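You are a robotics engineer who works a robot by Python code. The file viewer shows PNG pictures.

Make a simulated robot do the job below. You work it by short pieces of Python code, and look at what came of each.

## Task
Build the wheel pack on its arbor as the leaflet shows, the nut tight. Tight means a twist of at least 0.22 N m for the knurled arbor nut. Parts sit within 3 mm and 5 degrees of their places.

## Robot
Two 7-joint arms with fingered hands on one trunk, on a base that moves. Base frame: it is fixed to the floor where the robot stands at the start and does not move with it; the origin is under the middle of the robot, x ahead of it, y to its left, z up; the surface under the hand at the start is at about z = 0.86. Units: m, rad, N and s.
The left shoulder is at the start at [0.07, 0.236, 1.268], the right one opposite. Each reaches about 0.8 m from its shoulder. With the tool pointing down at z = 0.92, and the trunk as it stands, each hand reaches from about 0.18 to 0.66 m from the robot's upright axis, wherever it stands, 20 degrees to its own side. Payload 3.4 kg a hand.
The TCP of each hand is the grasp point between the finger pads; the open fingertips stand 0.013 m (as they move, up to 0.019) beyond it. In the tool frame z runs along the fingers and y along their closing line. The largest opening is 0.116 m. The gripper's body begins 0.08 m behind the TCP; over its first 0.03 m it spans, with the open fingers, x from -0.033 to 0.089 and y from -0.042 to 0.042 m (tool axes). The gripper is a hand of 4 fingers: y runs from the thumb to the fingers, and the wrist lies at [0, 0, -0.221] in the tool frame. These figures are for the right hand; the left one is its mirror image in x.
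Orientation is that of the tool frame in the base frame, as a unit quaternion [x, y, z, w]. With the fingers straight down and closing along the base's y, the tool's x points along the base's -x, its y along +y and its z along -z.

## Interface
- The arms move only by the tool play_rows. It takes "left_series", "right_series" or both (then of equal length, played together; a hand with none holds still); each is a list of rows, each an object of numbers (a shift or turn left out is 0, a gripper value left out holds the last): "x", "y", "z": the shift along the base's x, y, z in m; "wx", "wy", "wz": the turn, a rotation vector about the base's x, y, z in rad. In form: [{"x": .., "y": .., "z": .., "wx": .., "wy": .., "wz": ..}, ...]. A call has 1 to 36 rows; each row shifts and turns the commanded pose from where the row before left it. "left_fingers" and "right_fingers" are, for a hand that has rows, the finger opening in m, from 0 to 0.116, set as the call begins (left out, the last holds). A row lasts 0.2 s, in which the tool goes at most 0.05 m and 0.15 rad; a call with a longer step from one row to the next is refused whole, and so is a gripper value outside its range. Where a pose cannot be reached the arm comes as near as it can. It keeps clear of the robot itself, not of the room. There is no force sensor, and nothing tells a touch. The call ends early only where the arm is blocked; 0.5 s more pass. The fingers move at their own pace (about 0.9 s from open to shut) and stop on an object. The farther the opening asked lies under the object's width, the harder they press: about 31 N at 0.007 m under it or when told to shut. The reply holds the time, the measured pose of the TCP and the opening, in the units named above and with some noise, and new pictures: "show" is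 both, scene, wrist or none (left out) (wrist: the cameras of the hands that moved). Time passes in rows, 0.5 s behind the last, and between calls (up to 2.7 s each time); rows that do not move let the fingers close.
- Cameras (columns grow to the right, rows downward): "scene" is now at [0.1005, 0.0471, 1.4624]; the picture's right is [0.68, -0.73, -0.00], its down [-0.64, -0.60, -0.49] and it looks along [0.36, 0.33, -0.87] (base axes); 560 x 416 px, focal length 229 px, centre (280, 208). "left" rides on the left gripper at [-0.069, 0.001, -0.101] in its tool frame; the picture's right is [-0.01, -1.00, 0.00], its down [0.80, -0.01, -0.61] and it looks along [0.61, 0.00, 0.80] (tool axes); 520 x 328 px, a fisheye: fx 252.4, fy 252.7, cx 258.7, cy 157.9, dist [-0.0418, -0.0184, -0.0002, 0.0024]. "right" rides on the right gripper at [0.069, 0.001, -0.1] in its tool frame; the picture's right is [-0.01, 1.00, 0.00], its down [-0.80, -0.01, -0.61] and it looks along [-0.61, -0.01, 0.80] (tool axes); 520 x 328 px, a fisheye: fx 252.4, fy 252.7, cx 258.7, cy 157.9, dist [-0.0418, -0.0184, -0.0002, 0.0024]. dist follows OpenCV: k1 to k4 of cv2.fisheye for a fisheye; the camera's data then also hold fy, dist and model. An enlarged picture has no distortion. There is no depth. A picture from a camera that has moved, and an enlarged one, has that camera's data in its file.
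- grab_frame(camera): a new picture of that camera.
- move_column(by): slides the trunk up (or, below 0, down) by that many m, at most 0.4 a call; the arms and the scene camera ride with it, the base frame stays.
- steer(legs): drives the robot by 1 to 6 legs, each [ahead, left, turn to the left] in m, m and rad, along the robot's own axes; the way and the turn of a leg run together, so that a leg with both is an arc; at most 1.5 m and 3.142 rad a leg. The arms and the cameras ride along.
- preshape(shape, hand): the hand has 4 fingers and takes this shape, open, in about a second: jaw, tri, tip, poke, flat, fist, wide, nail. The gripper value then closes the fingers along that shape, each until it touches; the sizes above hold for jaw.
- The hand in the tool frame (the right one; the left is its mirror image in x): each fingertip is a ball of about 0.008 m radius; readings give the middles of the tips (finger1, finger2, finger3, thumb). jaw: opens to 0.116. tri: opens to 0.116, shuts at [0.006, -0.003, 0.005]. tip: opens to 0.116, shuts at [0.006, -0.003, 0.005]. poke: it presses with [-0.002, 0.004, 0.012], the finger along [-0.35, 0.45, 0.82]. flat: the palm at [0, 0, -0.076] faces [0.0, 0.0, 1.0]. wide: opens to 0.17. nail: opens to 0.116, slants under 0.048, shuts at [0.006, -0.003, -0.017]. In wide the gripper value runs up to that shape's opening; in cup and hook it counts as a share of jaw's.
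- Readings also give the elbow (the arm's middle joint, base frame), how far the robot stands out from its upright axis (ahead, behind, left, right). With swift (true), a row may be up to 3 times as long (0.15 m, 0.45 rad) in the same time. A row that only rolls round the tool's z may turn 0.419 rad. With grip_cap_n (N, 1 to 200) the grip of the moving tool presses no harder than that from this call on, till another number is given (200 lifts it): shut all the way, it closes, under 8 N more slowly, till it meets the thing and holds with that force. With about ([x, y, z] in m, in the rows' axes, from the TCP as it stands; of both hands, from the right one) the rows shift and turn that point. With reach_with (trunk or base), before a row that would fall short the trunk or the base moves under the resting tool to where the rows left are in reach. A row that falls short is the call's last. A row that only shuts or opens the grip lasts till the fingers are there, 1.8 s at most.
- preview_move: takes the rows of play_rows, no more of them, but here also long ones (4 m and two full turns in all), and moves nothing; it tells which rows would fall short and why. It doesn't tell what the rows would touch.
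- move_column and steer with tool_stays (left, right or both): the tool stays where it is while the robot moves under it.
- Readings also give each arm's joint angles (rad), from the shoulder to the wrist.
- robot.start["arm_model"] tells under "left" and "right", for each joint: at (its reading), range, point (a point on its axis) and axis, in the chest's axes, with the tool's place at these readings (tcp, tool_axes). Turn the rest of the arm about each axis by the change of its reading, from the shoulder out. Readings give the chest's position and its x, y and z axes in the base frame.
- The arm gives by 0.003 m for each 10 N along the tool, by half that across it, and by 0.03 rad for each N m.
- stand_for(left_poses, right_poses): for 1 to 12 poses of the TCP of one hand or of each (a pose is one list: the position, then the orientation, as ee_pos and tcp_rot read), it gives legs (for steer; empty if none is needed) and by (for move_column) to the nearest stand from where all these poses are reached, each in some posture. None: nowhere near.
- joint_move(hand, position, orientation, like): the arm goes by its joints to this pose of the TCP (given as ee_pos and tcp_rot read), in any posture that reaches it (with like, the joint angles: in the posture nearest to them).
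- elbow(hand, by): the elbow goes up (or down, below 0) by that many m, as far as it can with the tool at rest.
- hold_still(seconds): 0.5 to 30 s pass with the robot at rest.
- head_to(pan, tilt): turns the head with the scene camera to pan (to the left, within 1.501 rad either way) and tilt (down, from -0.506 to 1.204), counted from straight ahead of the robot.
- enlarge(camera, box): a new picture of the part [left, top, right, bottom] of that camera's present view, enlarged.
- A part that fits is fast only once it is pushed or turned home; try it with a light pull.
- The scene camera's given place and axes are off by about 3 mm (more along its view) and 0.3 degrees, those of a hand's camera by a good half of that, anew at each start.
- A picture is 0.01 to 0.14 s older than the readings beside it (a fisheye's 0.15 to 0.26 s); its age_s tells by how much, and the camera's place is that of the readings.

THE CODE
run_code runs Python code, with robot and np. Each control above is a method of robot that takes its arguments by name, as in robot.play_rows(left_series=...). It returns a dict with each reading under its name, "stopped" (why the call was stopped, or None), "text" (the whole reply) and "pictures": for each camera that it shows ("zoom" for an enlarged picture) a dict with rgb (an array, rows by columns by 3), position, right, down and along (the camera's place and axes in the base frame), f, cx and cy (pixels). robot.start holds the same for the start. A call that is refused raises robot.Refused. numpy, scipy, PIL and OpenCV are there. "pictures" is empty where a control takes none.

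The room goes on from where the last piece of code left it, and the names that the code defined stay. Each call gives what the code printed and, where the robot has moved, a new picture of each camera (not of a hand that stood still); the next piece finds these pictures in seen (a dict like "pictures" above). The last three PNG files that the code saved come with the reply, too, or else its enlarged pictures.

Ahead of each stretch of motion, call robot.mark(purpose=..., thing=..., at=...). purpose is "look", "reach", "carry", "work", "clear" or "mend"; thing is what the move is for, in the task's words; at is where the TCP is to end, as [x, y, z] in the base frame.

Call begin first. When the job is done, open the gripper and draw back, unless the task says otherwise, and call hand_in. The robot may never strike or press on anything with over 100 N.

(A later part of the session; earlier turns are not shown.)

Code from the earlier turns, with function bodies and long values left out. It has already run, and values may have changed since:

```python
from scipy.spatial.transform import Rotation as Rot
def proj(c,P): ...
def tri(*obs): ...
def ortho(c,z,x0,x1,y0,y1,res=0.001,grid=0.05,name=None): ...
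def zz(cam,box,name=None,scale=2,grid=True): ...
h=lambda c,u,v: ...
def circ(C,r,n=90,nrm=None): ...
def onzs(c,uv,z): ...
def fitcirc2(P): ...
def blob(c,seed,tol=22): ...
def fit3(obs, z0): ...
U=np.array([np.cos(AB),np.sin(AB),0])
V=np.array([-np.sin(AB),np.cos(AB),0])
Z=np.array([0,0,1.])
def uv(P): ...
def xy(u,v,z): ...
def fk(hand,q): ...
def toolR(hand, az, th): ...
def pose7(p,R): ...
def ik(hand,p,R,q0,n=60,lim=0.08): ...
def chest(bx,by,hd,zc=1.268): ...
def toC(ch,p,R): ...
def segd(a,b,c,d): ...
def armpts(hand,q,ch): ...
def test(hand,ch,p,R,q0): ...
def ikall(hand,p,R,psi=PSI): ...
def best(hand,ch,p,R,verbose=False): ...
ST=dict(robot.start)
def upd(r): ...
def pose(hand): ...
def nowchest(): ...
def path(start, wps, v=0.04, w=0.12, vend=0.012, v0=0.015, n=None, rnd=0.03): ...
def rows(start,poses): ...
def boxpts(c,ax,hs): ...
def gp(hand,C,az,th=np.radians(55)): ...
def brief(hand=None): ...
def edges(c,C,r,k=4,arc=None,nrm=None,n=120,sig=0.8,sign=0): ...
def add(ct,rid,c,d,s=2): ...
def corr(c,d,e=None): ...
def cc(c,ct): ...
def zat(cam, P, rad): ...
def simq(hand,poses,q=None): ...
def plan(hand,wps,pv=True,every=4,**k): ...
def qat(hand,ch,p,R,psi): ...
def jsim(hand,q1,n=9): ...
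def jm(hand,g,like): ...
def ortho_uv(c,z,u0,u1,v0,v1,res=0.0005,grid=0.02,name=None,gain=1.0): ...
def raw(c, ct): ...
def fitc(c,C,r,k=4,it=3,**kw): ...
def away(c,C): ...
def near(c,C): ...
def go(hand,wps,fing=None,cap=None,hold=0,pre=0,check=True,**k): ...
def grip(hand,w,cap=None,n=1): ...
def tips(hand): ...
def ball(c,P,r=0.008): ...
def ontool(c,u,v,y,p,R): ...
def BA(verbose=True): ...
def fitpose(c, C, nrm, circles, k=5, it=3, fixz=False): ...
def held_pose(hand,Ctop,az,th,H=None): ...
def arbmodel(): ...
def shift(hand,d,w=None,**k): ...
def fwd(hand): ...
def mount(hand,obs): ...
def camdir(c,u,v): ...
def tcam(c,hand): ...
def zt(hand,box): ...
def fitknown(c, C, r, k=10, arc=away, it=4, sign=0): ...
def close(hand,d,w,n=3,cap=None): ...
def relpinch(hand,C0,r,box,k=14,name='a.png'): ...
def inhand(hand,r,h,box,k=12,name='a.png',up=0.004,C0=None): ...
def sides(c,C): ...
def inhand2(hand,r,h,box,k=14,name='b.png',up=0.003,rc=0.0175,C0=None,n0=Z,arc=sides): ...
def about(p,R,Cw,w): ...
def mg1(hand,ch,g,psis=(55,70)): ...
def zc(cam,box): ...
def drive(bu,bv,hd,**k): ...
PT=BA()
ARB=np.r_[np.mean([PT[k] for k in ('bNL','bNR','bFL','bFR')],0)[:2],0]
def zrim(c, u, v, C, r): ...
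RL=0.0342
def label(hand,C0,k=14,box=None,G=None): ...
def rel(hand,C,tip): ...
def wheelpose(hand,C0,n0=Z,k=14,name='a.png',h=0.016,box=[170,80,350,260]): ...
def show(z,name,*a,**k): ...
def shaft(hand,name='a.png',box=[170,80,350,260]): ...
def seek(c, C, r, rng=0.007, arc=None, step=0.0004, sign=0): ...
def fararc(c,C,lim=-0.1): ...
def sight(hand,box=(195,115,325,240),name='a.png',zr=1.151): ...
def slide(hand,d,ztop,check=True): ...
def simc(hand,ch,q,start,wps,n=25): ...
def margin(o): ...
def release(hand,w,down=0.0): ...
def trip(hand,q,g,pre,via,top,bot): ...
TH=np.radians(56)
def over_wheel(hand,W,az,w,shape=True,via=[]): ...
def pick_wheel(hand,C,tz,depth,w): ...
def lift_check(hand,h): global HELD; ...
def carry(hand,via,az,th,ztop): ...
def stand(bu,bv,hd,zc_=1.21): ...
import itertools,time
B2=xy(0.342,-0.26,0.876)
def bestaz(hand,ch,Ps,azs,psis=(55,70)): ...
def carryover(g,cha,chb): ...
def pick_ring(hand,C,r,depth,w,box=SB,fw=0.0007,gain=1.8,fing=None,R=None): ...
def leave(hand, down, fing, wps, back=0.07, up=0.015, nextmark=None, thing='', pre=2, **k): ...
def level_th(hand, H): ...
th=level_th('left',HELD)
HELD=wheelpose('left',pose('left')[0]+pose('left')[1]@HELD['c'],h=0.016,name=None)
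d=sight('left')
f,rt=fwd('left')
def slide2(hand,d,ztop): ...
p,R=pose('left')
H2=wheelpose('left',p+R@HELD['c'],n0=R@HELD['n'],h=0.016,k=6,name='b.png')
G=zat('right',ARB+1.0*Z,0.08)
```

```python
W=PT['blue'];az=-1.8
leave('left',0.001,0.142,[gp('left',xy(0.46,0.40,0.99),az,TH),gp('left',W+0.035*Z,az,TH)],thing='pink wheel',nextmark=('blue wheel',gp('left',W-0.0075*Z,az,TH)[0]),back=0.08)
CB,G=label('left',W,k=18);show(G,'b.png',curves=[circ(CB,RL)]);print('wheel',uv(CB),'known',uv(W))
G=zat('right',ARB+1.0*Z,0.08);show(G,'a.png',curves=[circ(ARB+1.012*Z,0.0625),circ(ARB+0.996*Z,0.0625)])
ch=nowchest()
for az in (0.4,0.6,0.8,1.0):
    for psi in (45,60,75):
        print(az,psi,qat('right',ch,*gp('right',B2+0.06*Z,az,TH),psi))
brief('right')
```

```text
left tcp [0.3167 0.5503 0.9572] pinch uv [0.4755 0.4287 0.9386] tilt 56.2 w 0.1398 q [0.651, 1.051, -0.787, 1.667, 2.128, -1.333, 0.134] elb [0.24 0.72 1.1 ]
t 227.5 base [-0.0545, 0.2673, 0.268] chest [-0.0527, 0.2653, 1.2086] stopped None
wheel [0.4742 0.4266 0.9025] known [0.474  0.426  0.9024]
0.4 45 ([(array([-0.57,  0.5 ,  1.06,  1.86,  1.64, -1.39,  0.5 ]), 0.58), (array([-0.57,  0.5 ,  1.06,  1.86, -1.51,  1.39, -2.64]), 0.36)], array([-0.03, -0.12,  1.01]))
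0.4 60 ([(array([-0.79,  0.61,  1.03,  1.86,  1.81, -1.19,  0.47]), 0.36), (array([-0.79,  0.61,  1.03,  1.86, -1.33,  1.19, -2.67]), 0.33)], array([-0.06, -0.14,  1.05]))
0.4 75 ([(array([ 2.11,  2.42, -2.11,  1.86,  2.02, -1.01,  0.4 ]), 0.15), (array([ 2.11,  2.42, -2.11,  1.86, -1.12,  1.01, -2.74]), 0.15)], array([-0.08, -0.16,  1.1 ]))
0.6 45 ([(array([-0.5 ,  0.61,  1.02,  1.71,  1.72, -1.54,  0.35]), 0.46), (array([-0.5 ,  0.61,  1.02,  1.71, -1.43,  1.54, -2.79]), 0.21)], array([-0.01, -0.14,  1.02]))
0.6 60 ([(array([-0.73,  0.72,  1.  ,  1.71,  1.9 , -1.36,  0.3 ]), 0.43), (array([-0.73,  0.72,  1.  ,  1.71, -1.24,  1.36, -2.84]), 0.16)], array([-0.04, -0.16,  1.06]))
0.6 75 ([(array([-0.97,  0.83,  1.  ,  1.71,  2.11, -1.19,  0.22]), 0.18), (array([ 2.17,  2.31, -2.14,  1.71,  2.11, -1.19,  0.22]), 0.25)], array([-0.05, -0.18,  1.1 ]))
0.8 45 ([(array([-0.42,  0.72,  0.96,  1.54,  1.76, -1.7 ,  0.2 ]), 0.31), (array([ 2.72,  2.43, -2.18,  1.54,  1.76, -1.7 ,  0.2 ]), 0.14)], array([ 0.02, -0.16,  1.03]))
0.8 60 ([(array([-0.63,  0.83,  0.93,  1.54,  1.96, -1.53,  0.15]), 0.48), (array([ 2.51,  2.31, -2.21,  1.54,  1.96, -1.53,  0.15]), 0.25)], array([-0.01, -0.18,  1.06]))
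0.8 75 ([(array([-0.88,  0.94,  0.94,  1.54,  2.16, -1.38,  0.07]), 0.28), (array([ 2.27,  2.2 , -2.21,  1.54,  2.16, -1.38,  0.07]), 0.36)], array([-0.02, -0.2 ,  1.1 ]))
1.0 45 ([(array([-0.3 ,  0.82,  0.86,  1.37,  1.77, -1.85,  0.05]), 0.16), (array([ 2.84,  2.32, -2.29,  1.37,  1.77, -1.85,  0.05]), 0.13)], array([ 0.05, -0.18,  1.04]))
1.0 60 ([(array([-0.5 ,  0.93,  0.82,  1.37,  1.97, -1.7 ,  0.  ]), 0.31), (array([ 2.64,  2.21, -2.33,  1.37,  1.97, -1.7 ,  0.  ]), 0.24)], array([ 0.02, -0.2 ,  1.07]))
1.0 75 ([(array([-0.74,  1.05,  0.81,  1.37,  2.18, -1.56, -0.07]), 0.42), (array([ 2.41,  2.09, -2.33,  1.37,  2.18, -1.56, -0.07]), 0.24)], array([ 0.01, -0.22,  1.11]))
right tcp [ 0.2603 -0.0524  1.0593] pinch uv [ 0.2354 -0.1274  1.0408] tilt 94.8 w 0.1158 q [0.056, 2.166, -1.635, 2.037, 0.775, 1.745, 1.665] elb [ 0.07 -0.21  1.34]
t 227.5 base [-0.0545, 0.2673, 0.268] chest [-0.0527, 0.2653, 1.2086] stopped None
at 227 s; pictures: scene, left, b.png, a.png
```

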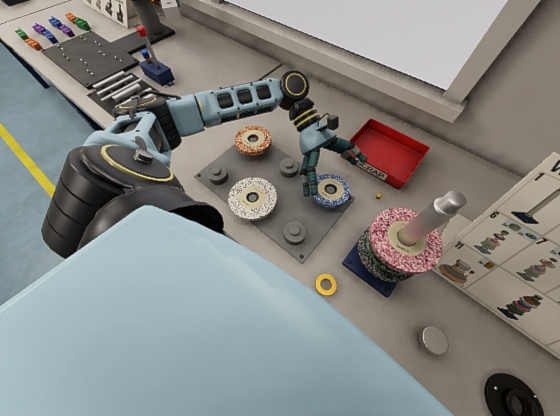

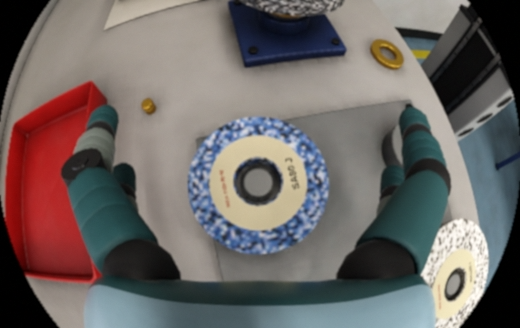

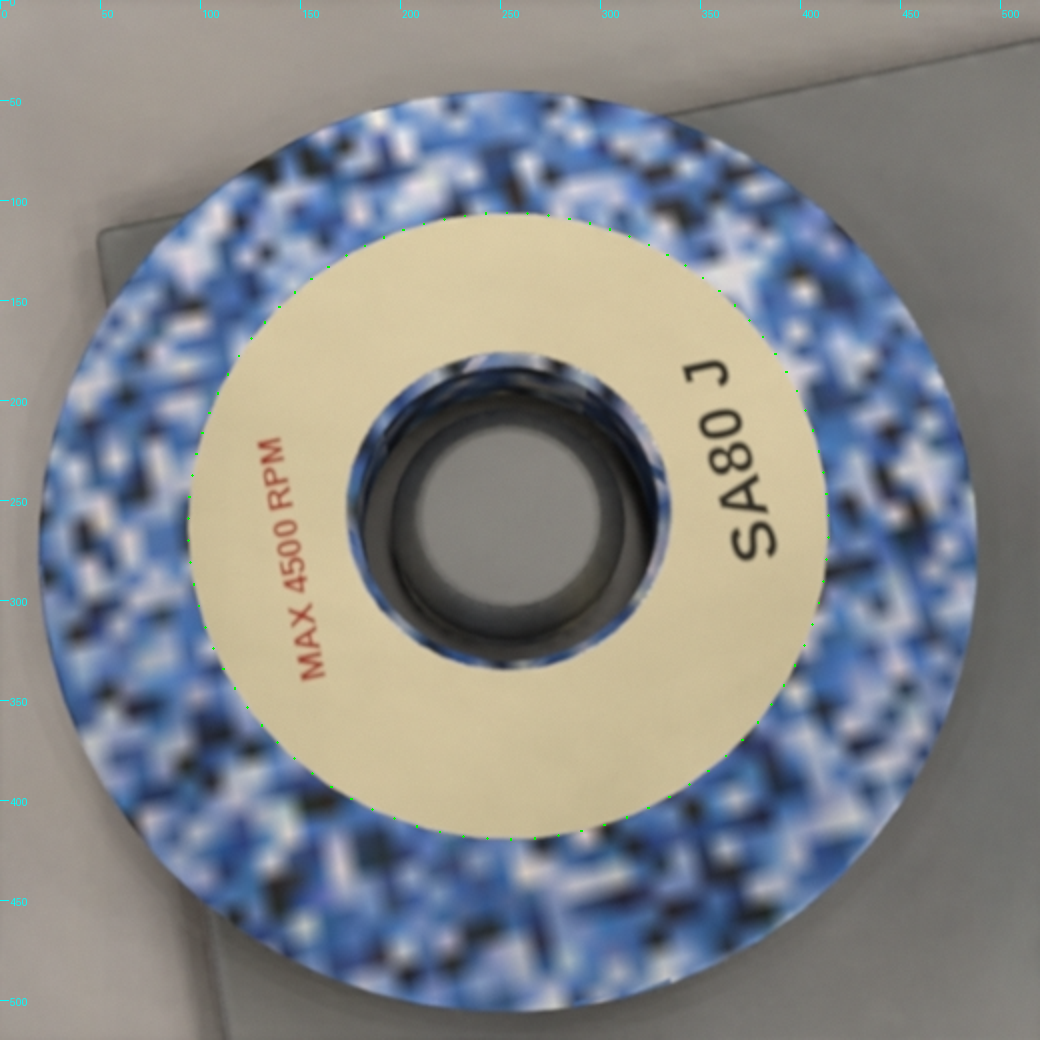

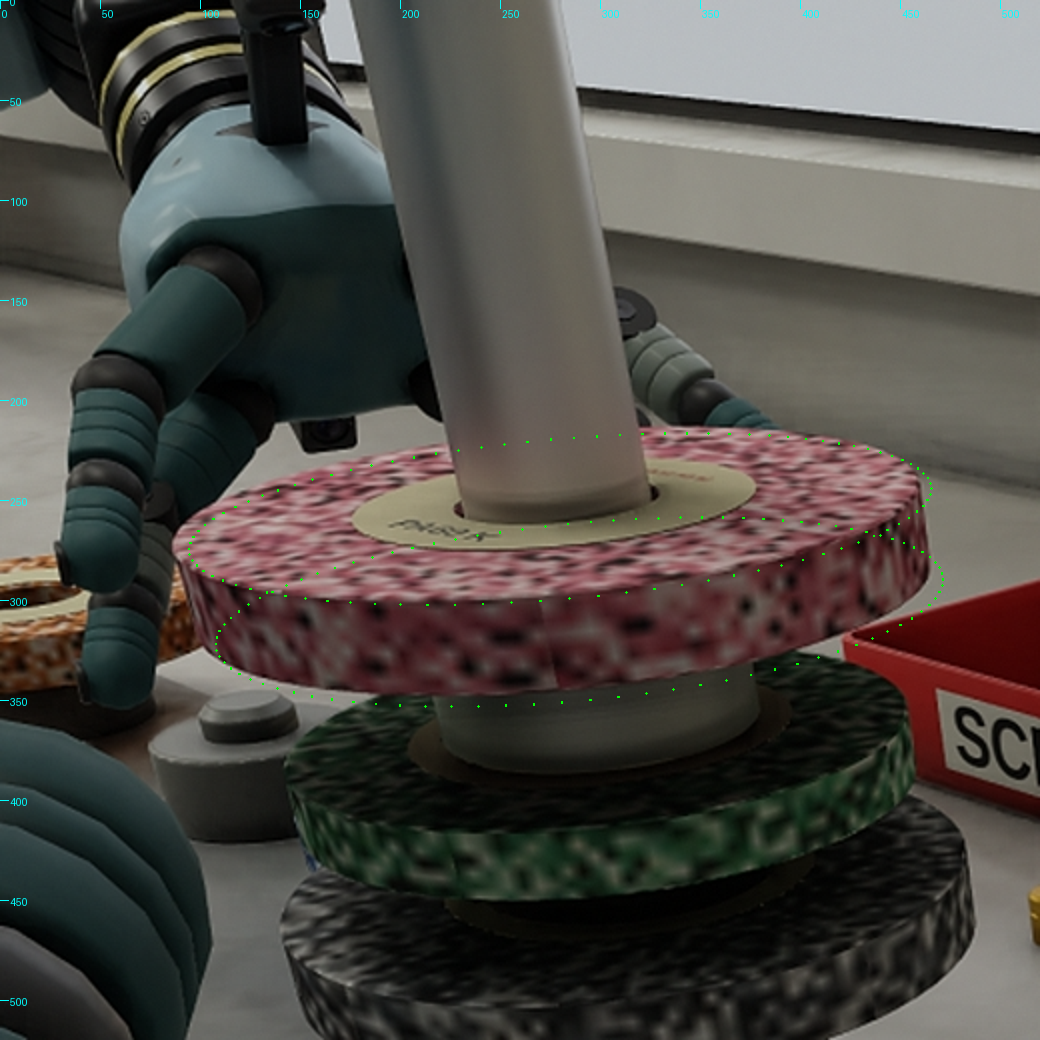

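```python
qr=np.array(ST['right_joint angles'])
for az,azp in ((0.3,1.6),(0.6,1.6),(0.6,1.9),(0.9,1.9)):
    print(az,azp)
    trip('right',qr,gp('right',B2-0.004*Z,az,TH),gp('right',B2+0.05*Z,az,TH),[gp('right',xy(0.33,-0.12,1.08),(az*2+azp)/3,TH),gp('right',xy(0.37,0.13,1.18),azp,TH)],gp('right',ARB+1.172*Z,azp,TH),gp('right',ARB+1.023*Z,azp,TH))
for tq in ([-0.63,0.83,0.93,1.54,1.96,-1.53,0.15],[-0.79,0.61,1.03,1.86,-1.33,1.19,-2.67],[2.27,2.2,-2.21,1.54,2.16,-1.38,0.07]):
    print(tq);jsim('right',tq)
for azp in (1.6,1.9):
    for z in (1.172,1.023):
        for psi in (60,90,120): print(azp,z,psi,qat('right',ch,*gp('right',ARB+z*Z,azp,TH),psi))
```

```text
0.3 1.6
(0.29, True, 2.21, 1.72) [-0.11  2.01 -1.19  1.82  1.15  0.81  1.9 ] (0.03, False, 2.54, 1.02) [-0.31  2.54  0.46  2.17  0.49  0.74  2.97] (0.03, False, 2.54, 0.74)
0.6 1.6
(0.29, True, 2.18, 1.72) [-0.22  1.94 -1.05  1.59  0.75  0.98  2.11] (0.03, False, 2.54, 1.12) [-0.31  2.54  0.46  2.17  0.49  0.74  2.97] (0.03, False, 2.54, 0.74)
0.6 1.9
(0.29, True, 2.18, 1.72) [-0.22  1.94 -1.05  1.59  0.75  0.98  2.11] (0.03, False, 2.54, 1.28) [-0.53  2.54  0.63  1.94  0.28  1.02  2.97] (0.03, False, 2.54, 1.01)
0.9 1.9
(0.29, True, 2.17, 1.72) [-0.31  1.82 -0.82  1.33  0.35  1.17  2.26] (0.03, False, 2.54, 1.31) [-0.53  2.54  0.63  1.94  0.28  1.02  2.97] (0.03, False, 2.54, 1.01)
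[-0.63, 0.83, 0.93, 1.54, 1.96, -1.53, 0.15]
  0.00 tcp [ 0.23 -0.14  1.06] wr [ 0.06 -0.28  1.04] el [ 0.07 -0.21  1.34] arb 0.378
  0.12 tcp [ 0.32 -0.13  0.98] wr [ 0.15 -0.27  1.  ] el [ 0.09 -0.23  1.3 ] arb 0.374
  0.25 tcp [ 0.41 -0.13  0.93] wr [ 0.23 -0.24  0.98] el [ 0.1  -0.24  1.25] arb 0.366
  0.38 tcp [ 0.48 -0.14  0.9 ] wr [ 0.29 -0.22  0.98] el [ 0.1  -0.25  1.21] arb 0.378
  0.50 tcp [ 0.53 -0.17  0.89] wr [ 0.34 -0.21  0.99] el [ 0.09 -0.25  1.17] arb 0.378
  0.62 tcp [ 0.53 -0.19  0.89] wr [ 0.36 -0.23  1.02] el [ 0.08 -0.24  1.14] arb 0.378
  0.75 tcp [ 0.5  -0.22  0.89] wr [ 0.35 -0.28  1.05] el [ 0.06 -0.23  1.11] arb 0.378
  0.88 tcp [ 0.44 -0.24  0.92] wr [ 0.3  -0.33  1.07] el [ 0.03 -0.21  1.08] arb 0.378
  1.00 tcp [ 0.35 -0.26  0.96] wr [ 0.22 -0.39  1.08] el [-0.01 -0.18  1.06] arb 0.378
[-0.79, 0.61, 1.03, 1.86, -1.33, 1.19, -2.67]
  0.00 tcp [ 0.23 -0.14  1.06] wr [ 0.06 -0.28  1.04] el [ 0.07 -0.21  1.34] arb 0.378
  0.12 tcp [ 0.24 -0.05  1.04] wr [ 0.15 -0.25  0.99] el [ 0.09 -0.24  1.29] arb 0.332
  0.25 tcp [0.23 0.01 1.03] wr [ 0.22 -0.2   0.96] el [ 0.1  -0.25  1.24] arb 0.284
  0.38 tcp [0.24 0.04 1.02] wr [ 0.28 -0.17  0.96] el [ 0.09 -0.25  1.19] arb 0.251
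  0.50 tcp [0.26 0.06 1.  ] wr [ 0.32 -0.15  0.98] el [ 0.08 -0.24  1.14] arb 0.222
  0.62 tcp [0.31 0.05 0.99] wr [ 0.34 -0.17  1.01] el [ 0.06 -0.23  1.11] arb 0.207
  0.75 tcp [ 0.36 -0.01  0.97] wr [ 0.32 -0.22  1.03] el [ 0.02 -0.2   1.08] arb 0.246
  0.88 tcp [ 0.39 -0.12  0.96] wr [ 0.27 -0.28  1.05] el [-0.02 -0.18  1.06] arb 0.351
  1.00 tcp [ 0.35 -0.26  0.95] wr [ 0.18 -0.33  1.08] el [-0.06 -0.14  1.05] arb 0.378
[2.27, 2.2, -2.21, 1.54, 2.16, -1.38, 0.07]
  0.00 tcp [ 0.23 -0.14  1.06] wr [ 0.06 -0.28  1.04] el [ 0.07 -0.21  1.34] arb 0.378
  0.12 tcp [ 0.28 -0.21  1.01] wr [ 0.08 -0.3   1.04] el [ 0.03 -0.21  1.33] arb 0.378
  0.25 tcp [ 0.31 -0.3   0.99] wr [ 0.1  -0.32  1.05] el [-0.   -0.21  1.31] arb 0.378
  0.38 tcp [ 0.32 -0.39  0.97] wr [ 0.12 -0.33  1.05] el [-0.03 -0.21  1.29] arb 0.378
  0.50 tcp [ 0.3  -0.44  0.94] wr [ 0.13 -0.35  1.06] el [-0.05 -0.21  1.25] arb 0.378
  0.62 tcp [ 0.29 -0.44  0.91] wr [ 0.15 -0.36  1.06] el [-0.06 -0.2   1.21] arb 0.378
  0.75 tcp [ 0.3  -0.4   0.89] wr [ 0.17 -0.37  1.06] el [-0.06 -0.2   1.17] arb 0.378
  0.88 tcp [ 0.33 -0.33  0.9 ] wr [ 0.19 -0.38  1.07] el [-0.04 -0.2   1.14] arb 0.378
  1.00 tcp [ 0.35 -0.26  0.95] wr [ 0.22 -0.39  1.08] el [-0.02 -0.2   1.1 ] arb 0.378
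1.6 1.172 60 ([(array([ 1.14,  0.77, -0.73,  2.12,  1.95, -1.27,  1.2 ]), 0.39), (array([ 1.14,  0.77, -0.73,  2.12, -1.2 ,  1.27, -1.94]), 0.39)], array([ 0.28, -0.16,  1.14]))
1.6 1.172 90 ([(array([ 1.82,  1.  , -1.48,  2.12,  2.37, -0.9 ,  0.93]), 0.39), (array([ 1.82,  1.  , -1.48,  2.12, -0.77,  0.9 , -2.21]), 0.39)], array([ 0.24, -0.19,  1.25]))
1.6 1.172 120 ([(array([ 2.57,  0.84, -2.31,  2.12, -0.09,  0.72, -2.76]), 0.24), (array([-0.57,  2.31,  0.83,  2.12, -0.09,  0.72, -2.76]), 0.24)], array([ 0.2 , -0.17,  1.36]))
1.6 1.023 60 ([(array([ 0.71,  0.84, -0.78,  2.18,  1.71, -1.11,  0.93]), 0.33), (array([ 0.71,  0.84, -0.78,  2.18, -1.43,  1.11, -2.21]), 0.33)], array([ 0.22, -0.17,  1.07]))
1.6 1.023 90 ([(array([ 1.47,  1.03, -1.61,  2.18,  2.12, -0.69,  0.74]), 0.33), (array([ 1.47,  1.03, -1.61,  2.18, -1.03,  0.69, -2.4 ]), 0.33)], array([ 0.24, -0.2 ,  1.19]))
1.6 1.023 120 ([(array([ 2.2 ,  0.81, -2.41,  2.18, -0.14,  0.44, -3.1 ]), -0.09), (array([-0.94,  2.33,  0.73,  2.18, -0.14,  0.44, -3.1 ]), -0.09)], array([ 0.26, -0.16,  1.31]))
1.9 1.172 60 ([(array([ 1.23,  0.68, -0.82,  1.9 ,  2.15, -1.43,  0.87]), 0.58), (array([ 1.23,  0.68, -0.82,  1.9 , -0.99,  1.43, -2.27]), 0.58)], array([ 0.3 , -0.14,  1.15]))
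1.9 1.172 90 ([(array([ 1.8 ,  0.86, -1.5 ,  1.9 ,  2.57, -1.14,  0.57]), 0.29), (array([ 1.8 ,  0.86, -1.5 ,  1.9 , -0.57,  1.14, -2.57]), 0.43)], array([ 0.27, -0.17,  1.25]))
1.9 1.172 120 ([(array([ 2.41,  0.73, -2.23,  1.9 , -0.02,  1.02, -3.01]), -0.0), (array([-0.74,  2.42,  0.92,  1.9 , -0.02,  1.02, -3.01]), -0.0)], array([ 0.24, -0.14,  1.36]))
1.9 1.023 60 ([(array([ 0.86,  0.73, -0.87,  1.96,  1.93, -1.31,  0.62]), 0.56), (array([ 0.86,  0.73, -0.87,  1.96, -1.21,  1.31, -2.53]), 0.48)], array([ 0.26, -0.15,  1.08]))
1.9 1.023 90 ([(array([ 1.48,  0.89, -1.6 ,  1.96,  2.36, -0.97,  0.37]), 0.5), (array([ 1.48,  0.89, -1.6 ,  1.96, -0.78,  0.97, -2.77]), 0.23)], array([ 0.27, -0.17,  1.19]))
1.9 1.023 120 ([(array([ 2.08,  0.71, -2.31,  1.96, -0.14,  0.78,  3.03]), -0.03), (array([-1.06,  2.43,  0.83,  1.96, -0.14,  0.78,  3.03]), -0.03)], array([ 0.28, -0.14,  1.3 ]))
at 227 s; pictures: none, as the robot has not moved
```

```python
def handpts(hand,p,R,w=0.074):
    s=1 if hand=='right' else -1
    L=np.array([[a,b*w,0.013] for a in (-0.027,0.027) for b in (-1,1)]+[[0.095*s,b,c] for b in (-0.03,0.03) for c in (-0.09,-0.14)]+[[-0.045*s,0,-0.1],[0,0,-0.221]]+[[a,b,-0.06] for a in (-0.03,0.03) for b in (-w,w)])
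    return L@R.T+p
def clear(P):
    # rough clearance of points from bench, leaflet and arbor
    u=P@U;v=P@V;z=P[:,2]
    dv=np.maximum(np.maximum(-0.337-v,0),0);du=np.maximum(0.225-u,0)
    db=np.where((dv>0)|(du>0),np.sqrt(dv**2+du**2+np.maximum(z-0.89,0)**2),z-0.89)
    a=np.array([0.46,0.867]);b=np.array([0.616,1.123]);t=np.clip(((np.c_[u,z]-a)@(b-a))/((b-a)@(b-a)),0,1)
    dl=np.linalg.norm(np.c_[u,z]-a-t[:,None]*(b-a),axis=1);dl=np.hypot(dl,np.maximum(np.maximum(v-0.143,-0.275-v),0))
    da=np.hypot(np.hypot(u-0.3987,v-0.236),np.maximum(z-1.151,0))-0.065
    return min(db.min(),dl.min(),da.min())
def jeval(hand,q0,q1,ch,n=15):
    T=[];c=9
    for t in np.linspace(0,1,n):
        p,R,pts,_=fk(hand,q0+t*(q1-q0));p=ch[1]@p+ch[0];R=ch[1]@R;T.append(p);c=min(c,clear(handpts(hand,p,R)))
    T=np.array(T);a,b=T[0],T[-1];t=np.clip((T-a)@(b-a)/((b-a)@(b-a)),0,1)
    return c,np.linalg.norm(T-a-t[:,None]*(b-a),axis=1).max(),min(a[2],b[2])-T[:,2].min(),np.linalg.norm(np.diff(T,axis=0),axis=1).sum(),T
rng=np.random.default_rng(0);out=[];t0=time.time();hov=gp('right',B2+0.05*Z,0.7,TH)
while time.time()-t0<25:
    P=xy(rng.uniform(0.1,0.4),rng.uniform(-0.5,-0.15),rng.uniform(0.96,1.2));az=rng.uniform(-0.4,1.3);th=np.radians(rng.uniform(35,90));psi=rng.uniform(35,95)
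    g=gp('right',P,az,th);o=ikall('right',*toC(ch,*g),psi=np.radians([psi]))
    if o is None: continue
    for q1,m in zip(o[0],o[2]):
        if m<0.25 or q1[1]>1.4: continue
        c,dev,sink,L,T=jeval('right',qr,q1,ch)
        if c>0.03 and dev<0.19 and sink<0.045:
            out.append((L+np.linalg.norm(g[0]-hov[0])+0.1*(Rot.from_matrix(g[1]@hov[1].T).magnitude()),c,dev,sink,uv(P),az,np.degrees(th),psi,q1.round(2)))
out.sort(key=lambda x:x[0]);print(len(out))
for o in out[:10]: print([np.round(x,3) for x in o])
```

```text
200
[np.float64(0.467), np.float64(0.047), np.float64(0.11), np.float64(0.0), array([ 0.378, -0.161,  0.964]), np.float64(1.068), np.float64(88.966), np.float64(92.433), array([-0.71,  1.14,  0.4 ,  1.38, -0.26,  1.49,  2.74])]
[np.float64(0.59), np.float64(0.037), np.float64(0.151), np.float64(0.0), array([ 0.329, -0.29 ,  0.973]), np.float64(0.631), np.float64(51.444), np.float64(38.953), array([-0.41,  0.7 ,  1.11,  1.64, -1.49,  1.74, -2.75])]
[np.float64(0.591), np.float64(0.046), np.float64(0.156), np.float64(0.01), array([ 0.366, -0.172,  1.045]), np.float64(1.067), np.float64(53.18), np.float64(54.946), array([-0.52,  0.97,  0.96,  1.82, -1.11,  1.68, -2.7 ])]
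[np.float64(0.606), np.float64(0.047), np.float64(0.154), np.float64(0.001), array([ 0.382, -0.211,  1.07 ]), np.float64(0.926), np.float64(67.575), np.float64(50.559), array([-0.46,  0.94,  0.98,  1.63, -0.98,  1.64, -2.74])]
[np.float64(0.607), np.float64(0.047), np.float64(0.169), np.float64(0.0), array([ 0.316, -0.217,  1.051]), np.float64(0.799), np.float64(61.078), np.float64(51.217), array([-0.7 ,  0.74,  1.24,  1.85, -1.06,  1.65, -2.69])]
[np.float64(0.62), np.float64(0.042), np.float64(0.181), np.float64(0.0), array([ 0.342, -0.2  ,  1.029]), np.float64(0.77), np.float64(72.143), np.float64(42.932), array([-0.51,  0.6 ,  1.09,  1.83, -1.09,  1.61, -2.74])]
[np.float64(0.625), np.float64(0.066), np.float64(0.14), np.float64(0.0), array([ 0.386, -0.155,  1.105]), np.float64(1.143), np.float64(54.637), np.float64(51.479), array([-0.29,  1.09,  0.85,  1.77, -1.03,  1.75, -2.59])]
[np.float64(0.628), np.float64(0.04), np.float64(0.187), np.float64(0.002), array([ 0.347, -0.186,  1.04 ]), np.float64(0.79), np.float64(67.036), np.float64(49.519), array([-0.62,  0.68,  1.1 ,  1.91, -1.07,  1.54, -2.68])]
[np.float64(0.634), np.float64(0.053), np.float64(0.182), np.float64(0.0), array([ 0.325, -0.192,  1.066]), np.float64(0.779), np.float64(53.27), np.float64(54.183), array([-0.76,  0.8 ,  1.28,  2.01, -1.12,  1.59, -2.52])]
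[np.float64(0.636), np.float64(0.04), np.float64(0.154), np.float64(0.042), array([ 0.399, -0.237,  1.056]), np.float64(0.77), np.float64(43.247), np.float64(67.743), array([-0.81,  1.18,  1.15,  1.72, -1.17,  1.47, -2.54])]
at 227 s; pictures: none, as the robot has not moved
```

```python
o2=[o for o in out if o[-1][5]<0];print(len(o2))
for o in o2[:8]: print([np.round(x,3) for x in o])
out2=[];t0=time.time()
while time.time()-t0<30:
    P=xy(rng.uniform(0.05,0.4),rng.uniform(-0.55,-0.15),rng.uniform(0.96,1.25));az=rng.uniform(-0.4,1.5);th=np.radians(rng.uniform(25,100));psi=rng.uniform(35,100)
    g=gp('right',P,az,th);o=ikall('right',*toC(ch,*g),psi=np.radians([psi]))
    if o is None: continue
    for q1,m in zip(o[0],o[2]):
        if m<0.2 or q1[1]>1.5 or q1[5]>-0.5: continue
        c,dev,sink,L,T=jeval('right',qr,q1,ch,n=11)
        if c>0.02 and dev<0.2 and sink<0.05:
            out2.append((L+np.linalg.norm(g[0]-hov[0])+0.1*(Rot.from_matrix(g[1]@hov[1].T).magnitude()),c,dev,sink,uv(P),az,np.degrees(th),psi,q1.round(2)))
out2.sort(key=lambda x:x[0]);print(len(out2))
for o in out2[:8]: print([np.round(x,3) for x in o])
```

```text
0
1
[np.float64(1.033), np.float64(0.022), np.float64(0.14), np.float64(0.031), array([ 0.393, -0.489,  0.994]), np.float64(0.188), np.float64(52.028), np.float64(59.115), array([ 0.15,  1.31,  0.34,  0.57,  1.91, -1.36,  0.21])]
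at 227 s; pictures: none, as the robot has not moved
```

```python
for az,psi,dz in ((0.5,40,0.09),(0.65,40,0.09),(0.65,45,0.12),(0.5,45,0.12),(0.65,35,0.09)):
    g=gp('right',B2+dz*Z,az,TH);o=ikall('right',*toC(ch,*g),psi=np.radians([psi]))
    q1=[q for q in o[0] if q[1]<1.5 and q[5]>0][0];c,dev,sink,L,T=jeval('right',qr,q1,ch,n=25)
    print(az,psi,dz,q1.round(2),'clear %.3f dev %.3f sink %.3f L %.2f'%(c,dev,sink,L))
    gg=gp('right',B2-0.004*Z,az,TH)
    q2,o2_=simc('right',ch,q1,g,[gg]);print('   grasp',margin(o2_),q2.round(2))
    for azp in (1.7,1.9):
        top=gp('right',ARB+1.172*Z,azp,TH)
        q3,o3=simc('right',ch,q2,gg,[gp('right',B2+0.04*Z,az,TH),gp('right',xy(0.40,-0.10,1.05),az+0.45,TH),gp('right',xy(0.42,0.12,1.18),azp-0.2,TH),top],n=40)
        q4,o4=simc('right',ch,q3,top,[gp('right',ARB+1.023*Z,azp,TH)]);print('   ',azp,margin(o3),q3.round(2),margin(o4),q4.round(2),'q7min',o3[:,6].min().round(2))
```

```text
0.5 40 0.09 [-0.48  0.56  1.1   1.83 -1.49  1.56 -2.64] clear 0.028 dev 0.186 sink 0.000 L 0.58
   grasp (0.13, True, 0.55, 1.56) [-0.45  0.46  0.97  1.67 -1.56  1.46 -2.87]
    1.7 (0.14, True, 1.18, 1.61) [ 1.07  0.64 -0.63  2.05 -1.21  1.42 -2.01] (0.4, True, 0.75, 1.42) [ 0.69  0.75 -0.73  2.1  -1.39  1.24 -2.31] q7min -2.86
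    1.9 (0.14, True, 1.15, 1.61) [ 1.09  0.54 -0.64  1.9  -1.13  1.56 -2.19] (0.45, True, 0.64, 1.56) [ 0.75  0.64 -0.73  1.95 -1.3   1.42 -2.49] q7min -2.86
0.65 40 0.09 [-0.43  0.64  1.06  1.71 -1.44  1.67 -2.75] clear 0.030 dev 0.166 sink 0.000 L 0.53
   grasp (0.03, False, 0.63, 1.66) [-0.36  0.52  0.95  1.56 -1.57  1.61 -2.97]
    1.7 (0.04, True, 0.99, 1.75) [ 1.    0.57 -0.54  2.05 -1.28  1.5  -1.98] (0.4, True, 0.68, 1.5) [ 0.61  0.68 -0.63  2.1  -1.46  1.33 -2.3 ] q7min -2.97
    1.9 (0.04, True, 0.98, 1.75) [ 1.04  0.48 -0.56  1.9  -1.19  1.63 -2.16] (0.38, True, 0.58, 1.63) [ 0.68  0.58 -0.65  1.95 -1.37  1.49 -2.47] q7min -2.97
0.65 45 0.12 [-0.52  0.71  1.1   1.74 -1.34  1.62 -2.69] clear 0.034 dev 0.165 sink 0.000 L 0.52
   grasp (0.03, False, 0.71, 1.62) [-0.36  0.52  0.95  1.56 -1.57  1.61 -2.97]
    1.7 (0.04, True, 0.99, 1.75) [ 1.    0.57 -0.54  2.05 -1.28  1.5  -1.98] (0.4, True, 0.68, 1.5) [ 0.61  0.68 -0.63  2.1  -1.46  1.33 -2.3 ] q7min -2.97
    1.9 (0.04, True, 0.98, 1.75) [ 1.04  0.48 -0.56  1.9  -1.19  1.63 -2.16] (0.38, True, 0.58, 1.63) [ 0.68  0.58 -0.65  1.95 -1.37  1.49 -2.47] q7min -2.97
0.5 45 0.12 [-0.57  0.63  1.14  1.86 -1.39  1.52 -2.57] clear 0.032 dev 0.184 sink 0.000 L 0.57
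   grasp (0.12, True, 0.63, 1.51) [-0.53  0.51  0.94  1.67 -1.49  1.39 -2.88]
    1.7 (0.14, True, 1.46, 1.52) [ 1.11  0.69 -0.68  2.05 -1.17  1.37 -2.03] (0.4, True, 0.79, 1.37) [ 0.75  0.79 -0.8   2.1  -1.35  1.18 -2.32] q7min -2.86
    1.9 (0.14, True, 1.42, 1.56) [ 1.14  0.59 -0.7   1.9  -1.08  1.51 -2.22] (0.5, True, 0.69, 1.51) [ 0.8   0.69 -0.81  1.95 -1.25  1.36 -2.51] q7min -2.86
0.65 35 0.09 [-0.35  0.6   1.07  1.71 -1.5   1.73 -2.74] clear 0.036 dev 0.163 sink 0.000 L 0.53
   grasp (0.03, False, 0.6, 1.73) [-0.36  0.52  0.95  1.56 -1.57  1.61 -2.97]
    1.7 (0.04, True, 0.99, 1.75) [ 1.    0.57 -0.54  2.05 -1.28  1.5  -1.98] (0.4, True, 0.68, 1.5) [ 0.61  0.68 -0.63  2.1  -1.46  1.33 -2.3 ] q7min -2.97
    1.9 (0.04, True, 0.98, 1.75) [ 1.04  0.48 -0.56  1.9  -1.19  1.63 -2.16] (0.38, True, 0.58, 1.63) [ 0.68  0.58 -0.65  1.95 -1.37  1.49 -2.47] q7min -2.97
at 227 s; pictures: none, as the robot has not moved
```

```python
for az,psi,dz,du in ((0.65,42,0.15,0),(0.65,42,0.18,0),(0.75,42,0.16,0.0),(0.65,38,0.16,0.02)):
    g=gp('right',B2+dz*Z+du*U,az,TH);o=ikall('right',*toC(ch,*g),psi=np.radians([psi]))
    q1=[q for q in o[0] if q[1]<1.5 and q[5]>0][0];c,dev,sink,L,T=jeval('right',qr,q1,ch,n=25)
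    print(az,psi,dz,q1.round(2),'clear %.3f dev %.3f sink %.3f L %.2f'%(c,dev,sink,L))
    rowsP=[]
    for t in np.linspace(0,1,9):
        p,R,pts,_=fk('right',qr+t*(q1-qr));p=ch[1]@p+ch[0];R=ch[1]@R;P=handpts('right',p,R);rowsP.append((uv(p).round(2).tolist(),round(P[:,2].min(),3),round((P@U).max(),2)))
    print(rowsP)
    for a2 in (0.1,0.3):
        gg=gp('right',B2-0.004*Z,a2,TH);q2,o2_=simc('right',ch,q1,g,[gp('right',B2+0.04*Z,a2,TH),gg]);print('   grasp',a2,margin(o2_),q2.round(2))
        top=gp('right',ARB+1.172*Z,1.8,TH)
        q3,o3=simc('right',ch,q2,gg,[gp('right',B2+0.04*Z,a2,TH),gp('right',xy(0.40,-0.10,1.05),0.9,TH),gp('right',xy(0.42,0.12,1.18),1.6,TH),top],n=40);print('      ',margin(o3),q3.round(2))
```

```text
0.65 42 0.15 [-0.48  0.75  1.15  1.76 -1.33  1.68 -2.61] clear 0.045 dev 0.159 sink 0.000 L 0.51
[([0.23, -0.14, 1.06], np.float64(1.005), np.float64(0.29)), ([0.24, -0.06, 1.06], np.float64(0.978), np.float64(0.31)), ([0.24, -0.01, 1.07], np.float64(0.973), np.float64(0.29)), ([0.25, 0.01, 1.06], np.float64(0.939), np.float64(0.33)), ([0.27, 0.02, 1.05], np.float64(0.95), np.float64(0.37)), ([0.31, 0.0, 1.05], np.float64(0.971), np.float64(0.44)), ([0.35, -0.05, 1.05], np.float64(0.971), np.float64(0.46)), ([0.38, -0.14, 1.05], np.float64(0.983), np.float64(0.44)), ([0.35, -0.26, 1.04], np.float64(1.014), np.float64(0.41))]
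   grasp 0.1 (0.34, True, 0.73, 1.67) [-0.54  0.23  0.98  1.96 -1.78  1.16 -2.55]
       (0.36, True, 1.25, 1.55) [ 1.1   0.62 -0.66  1.97 -1.14  1.46 -2.12]
   grasp 0.3 (0.28, True, 0.73, 1.67) [-0.52  0.35  0.98  1.82 -1.64  1.3  -2.72]
       (0.3, True, 1.26, 1.55) [ 1.1   0.62 -0.66  1.97 -1.14  1.46 -2.12]
0.65 42 0.18 [-0.49  0.8   1.2   1.77 -1.29  1.7  -2.55] clear 0.053 dev 0.156 sink 0.000 L 0.50
[([0.23, -0.14, 1.06], np.float64(1.005), np.float64(0.29)), ([0.24, -0.06, 1.06], np.float64(0.98), np.float64(0.32)), ([0.24, -0.01, 1.07], np.float64(0.977), np.float64(0.29)), ([0.25, 0.01, 1.07], np.float64(0.946), np.float64(0.33)), ([0.27, 0.01, 1.06], np.float64(0.96), np.float64(0.37)), ([0.31, -0.0, 1.06], np.float64(0.984), np.float64(0.45)), ([0.35, -0.05, 1.06], np.float64(0.988), np.float64(0.46)), ([0.38, -0.14, 1.07], np.float64(1.005), np.float64(0.44)), ([0.35, -0.26, 1.07], np.float64(1.044), np.float64(0.41))]
   grasp 0.1 (0.32, True, 0.79, 1.69) [-0.56  0.24  0.97  1.96 -1.77  1.15 -2.55]
       (0.36, True, 1.29, 1.53) [ 1.11  0.63 -0.67  1.97 -1.13  1.45 -2.12]
   grasp 0.3 (0.28, True, 0.79, 1.69) [-0.53  0.36  0.98  1.82 -1.63  1.28 -2.72]
       (0.3, True, 1.3, 1.53) [ 1.11  0.63 -0.67  1.97 -1.13  1.45 -2.12]
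0.75 42 0.16 [-0.44  0.81  1.13  1.68 -1.29  1.76 -2.67] clear 0.050 dev 0.146 sink 0.002 L 0.47
[([0.23, -0.14, 1.06], np.float64(1.005), np.float64(0.29)), ([0.24, -0.07, 1.06], np.float64(0.979), np.float64(0.31)), ([0.24, -0.02, 1.07], np.float64(0.977), np.float64(0.29)), ([0.25, 0.0, 1.07], np.float64(0.943), np.float64(0.34)), ([0.27, 0.0, 1.06], np.float64(0.955), np.float64(0.37)), ([0.31, -0.02, 1.05], np.float64(0.977), np.float64(0.45)), ([0.35, -0.06, 1.05], np.float64(0.978), np.float64(0.46)), ([0.37, -0.15, 1.06], np.float64(0.992), np.float64(0.44)), ([0.35, -0.26, 1.05], np.float64(1.024), np.float64(0.42))]
   grasp 0.1 (0.26, True, 0.8, 1.75) [-0.53  0.23  0.98  1.96 -1.79  1.17 -2.55]
       (0.36, True, 1.21, 1.56) [ 1.09  0.61 -0.65  1.97 -1.15  1.47 -2.11]
   grasp 0.3 (0.26, True, 0.8, 1.75) [-0.51  0.35  0.98  1.82 -1.65  1.31 -2.72]
       (0.3, True, 1.23, 1.56) [ 1.09  0.61 -0.65  1.97 -1.15  1.47 -2.11]
0.65 38 0.16 [-0.36  0.77  1.09  1.73 -1.38  1.71 -2.57] clear 0.050 dev 0.157 sink 0.007 L 0.50
[([0.23, -0.14, 1.06], np.float64(1.005), np.float64(0.29)), ([0.24, -0.06, 1.06], np.float64(0.979), np.float64(0.31)), ([0.24, -0.02, 1.07], np.float64(0.975), np.float64(0.29)), ([0.25, 0.01, 1.06], np.float64(0.943), np.float64(0.33)), ([0.27, 0.01, 1.05], np.float64(0.956), np.float64(0.37)), ([0.31, -0.01, 1.05], np.float64(0.972), np.float64(0.45)), ([0.36, -0.05, 1.05], np.float64(0.977), np.float64(0.47)), ([0.39, -0.14, 1.06], np.float64(0.993), np.float64(0.46)), ([0.37, -0.26, 1.05], np.float64(1.024), np.float64(0.43))]
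   grasp 0.1 (0.31, True, 0.76, 1.7) [-0.49  0.2   1.    1.96 -1.82  1.22 -2.56]
       (0.36, True, 1.09, 1.61) [ 1.06  0.57 -0.6   1.97 -1.19  1.52 -2.09]
   grasp 0.3 (0.28, True, 0.76, 1.7) [-0.46  0.32  1.    1.82 -1.69  1.35 -2.72]
       (0.29, True, 1.09, 1.61) [ 1.06  0.57 -0.6   1.97 -1.19  1.52 -2.09]
at 227 s; pictures: none, as the robot has not moved
```

```python
FL=xy(0.323,-0.086,0.875)
GF=zat('right',FL,0.055);show(GF,'a.png',gain=2.2)
GL=zc('right',[225,95,400,215]);show(GL,'b.png',gain=1.4)
GS=zat('scene',FL,0.06);show(GS,'c.png',gain=2.2)
```

```text
at 227 s; pictures: a.png, b.png, c.png
```

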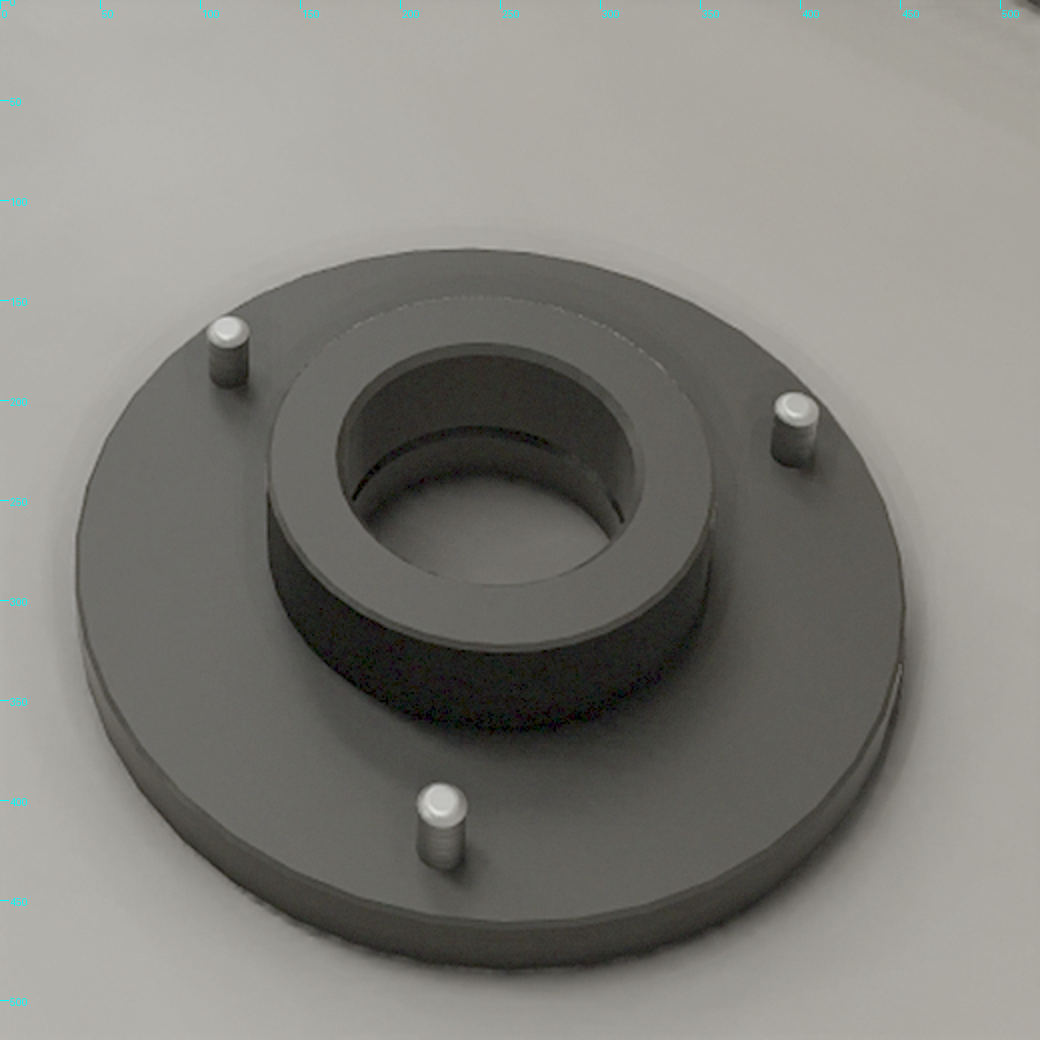

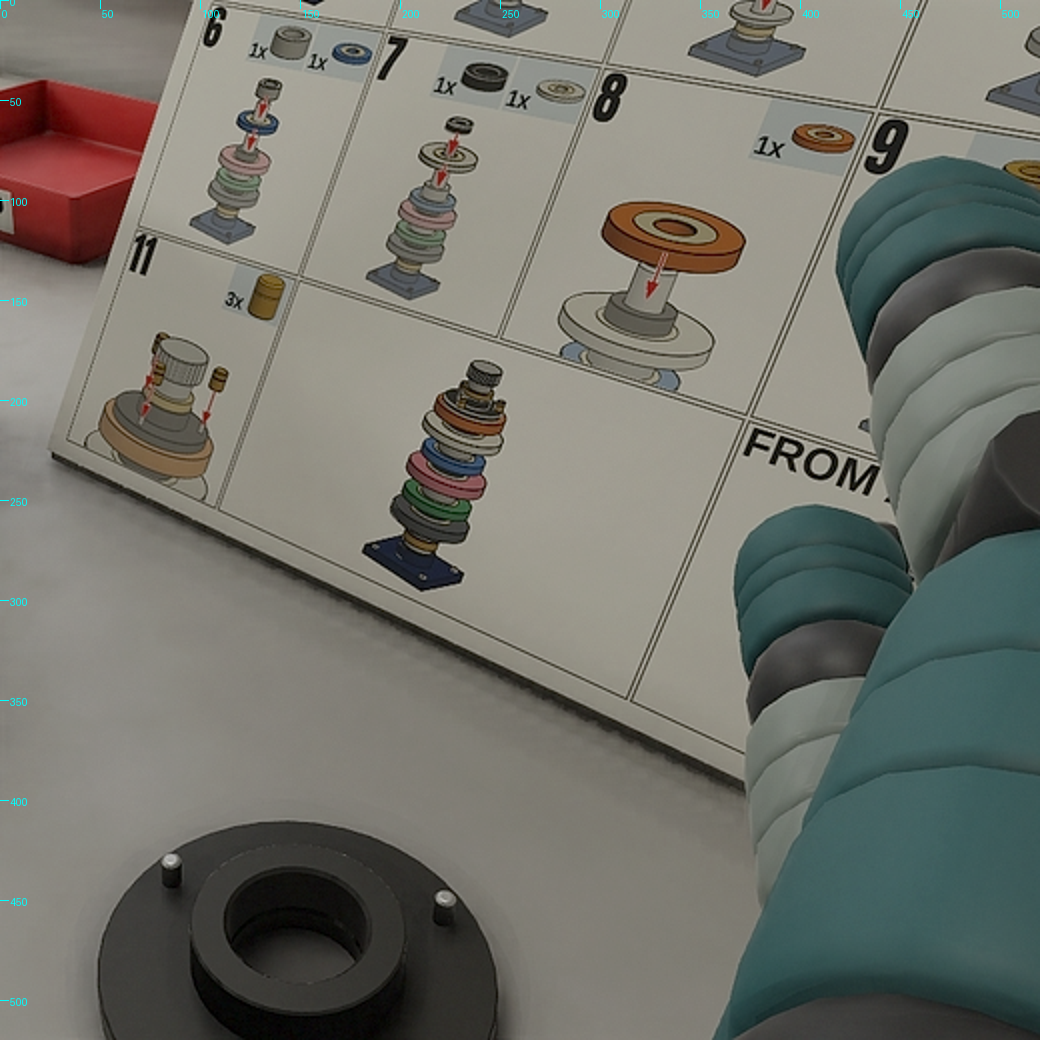

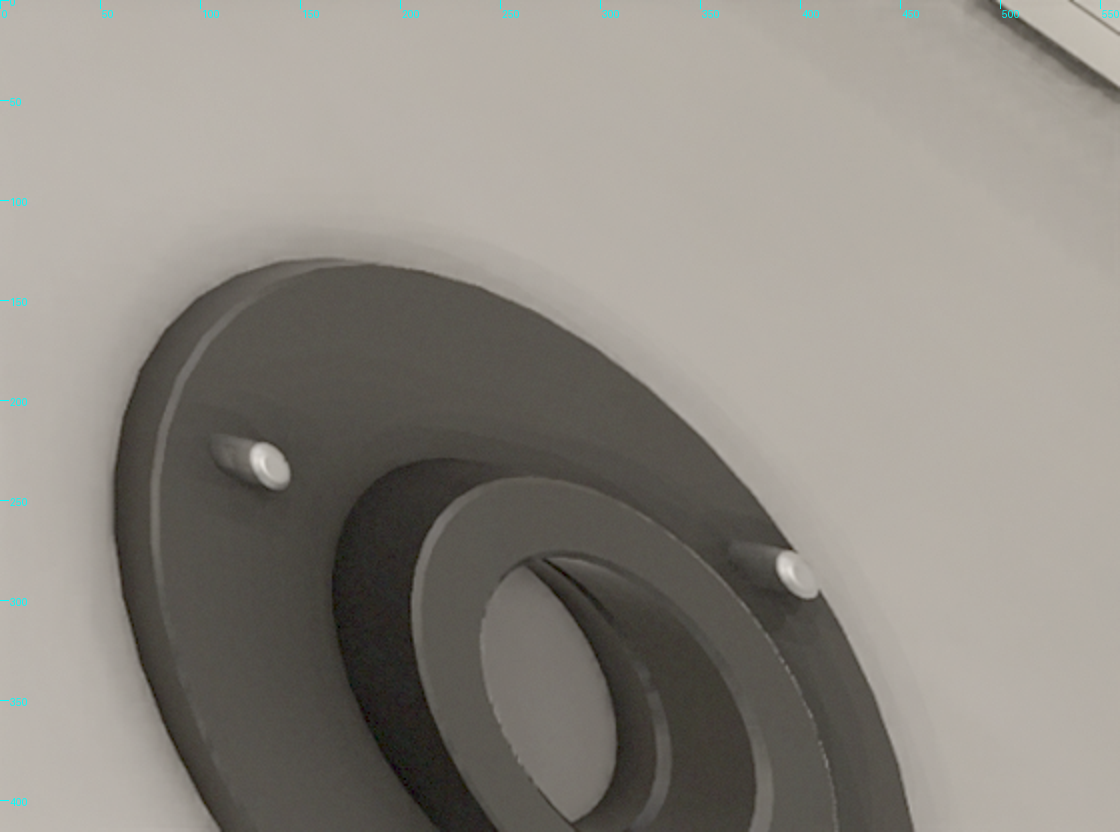

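```python
for a,b in (((114,165),(398,286)),((221,401),(135,232))):
    P,e=tri((GF,*a),(GS,*b));print(uv(P),np.round(e,4))
g=gp('right',B2+0.18*Z,0.7,TH);o=ikall('right',*toC(ch,*g),psi=np.radians([42]))
q1=[q for q in o[0] if q[1]<1.5 and q[5]>0][0];print(q1.round(2),jeval('right',qr,q1,ch,n=25)[:4])
robot.mark(purpose='reach',thing='black spacer',at=gp('right',B2-0.004*Z,0.2,TH)[0].tolist())
upd(robot.preshape(shape='jaw',hand='right'))
try:
    r=jm('right',g,q1);print(r['text'][:300])
except robot.Refused as e: print('refused',e)
brief('right')
```

```text
[ 0.319  -0.0664  0.9098] [0.0201 0.0201]
[ 0.331  -0.0817  0.8156] [0.011 0.011]
[-0.47  0.83  1.18  1.73 -1.27  1.73 -2.59] (np.float64(0.054343324672181836), np.float64(0.15051934880368006), np.float64(0.0), np.float64(0.4806964911800576))
t: 232.6
left_ee_pos: [0.3168, 0.5505, 0.9572]
left_tcp_rot: [0.593, 0.653, -0.317, 0.348]
left_grip_width: 0.1398
left_shape: wide
left_fingertips: [[-0.0191, 0.0783, -0.003], [0.0191, 0.0787, -0.0026], [0.0185, -0.0788, -0.0026], [-0.019, -0.079, -0.0032]]
left_joint angles: [0.656, 1.056, -0.798,
right tcp [ 0.4096 -0.1343  1.0742] pinch uv [ 0.3413 -0.2608  1.0557] tilt 55.7 w 0.1158 q [-0.646, 0.871, 1.22, 1.721, -1.169, 1.632, -2.632] elb [-0.01 -0.19  1.08]
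t 232.6 base [-0.0545, 0.2673, 0.268] chest [-0.0526, 0.2653, 1.2091] stopped None
at 233 s; pictures: scene, right
```

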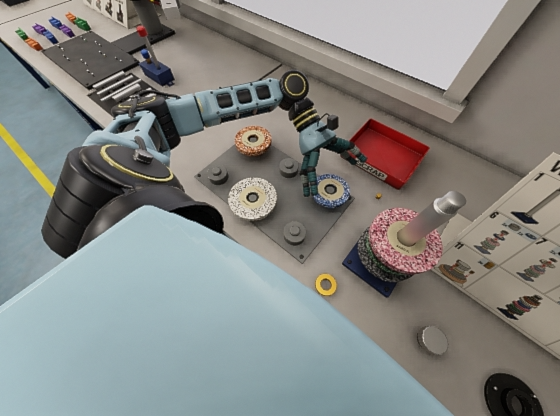

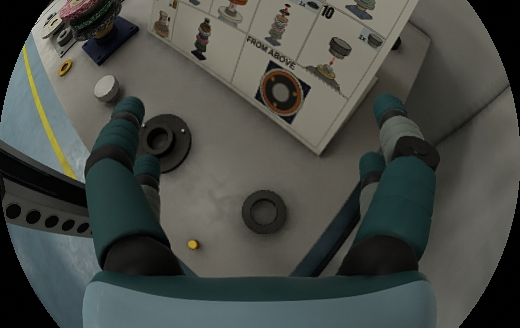

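```python
print(globals().get('AT'))
GA=zc('right',[245,50,320,125]);show(GA,'a.png',gain=1.6)
G=zt('right',[85,80,175,200]);T=tips('right');show(G,'b.png',curves=[ball(G,t) for t in T],gain=1.8)
G2=zt('right',[345,80,435,200]);show(G2,'c.png',curves=[ball(G2,t) for t in T],gain=1.8)
print(ST['right_fingertips'])
```

```text
{'left': array([[-0.00765151,  0.79481121,  0.60680854],
       [-0.99997071, -0.00598058, -0.00477556],
       [-0.0001666 , -0.60682731,  0.79483369]])}
[[0.0194, 0.0656, 0.0054], [-0.0189, 0.0665, 0.0047], [-0.0189, -0.0661, 0.0054], [0.0189, -0.0666, 0.0048]]
at 233 s; pictures: a.png, b.png, c.png
```

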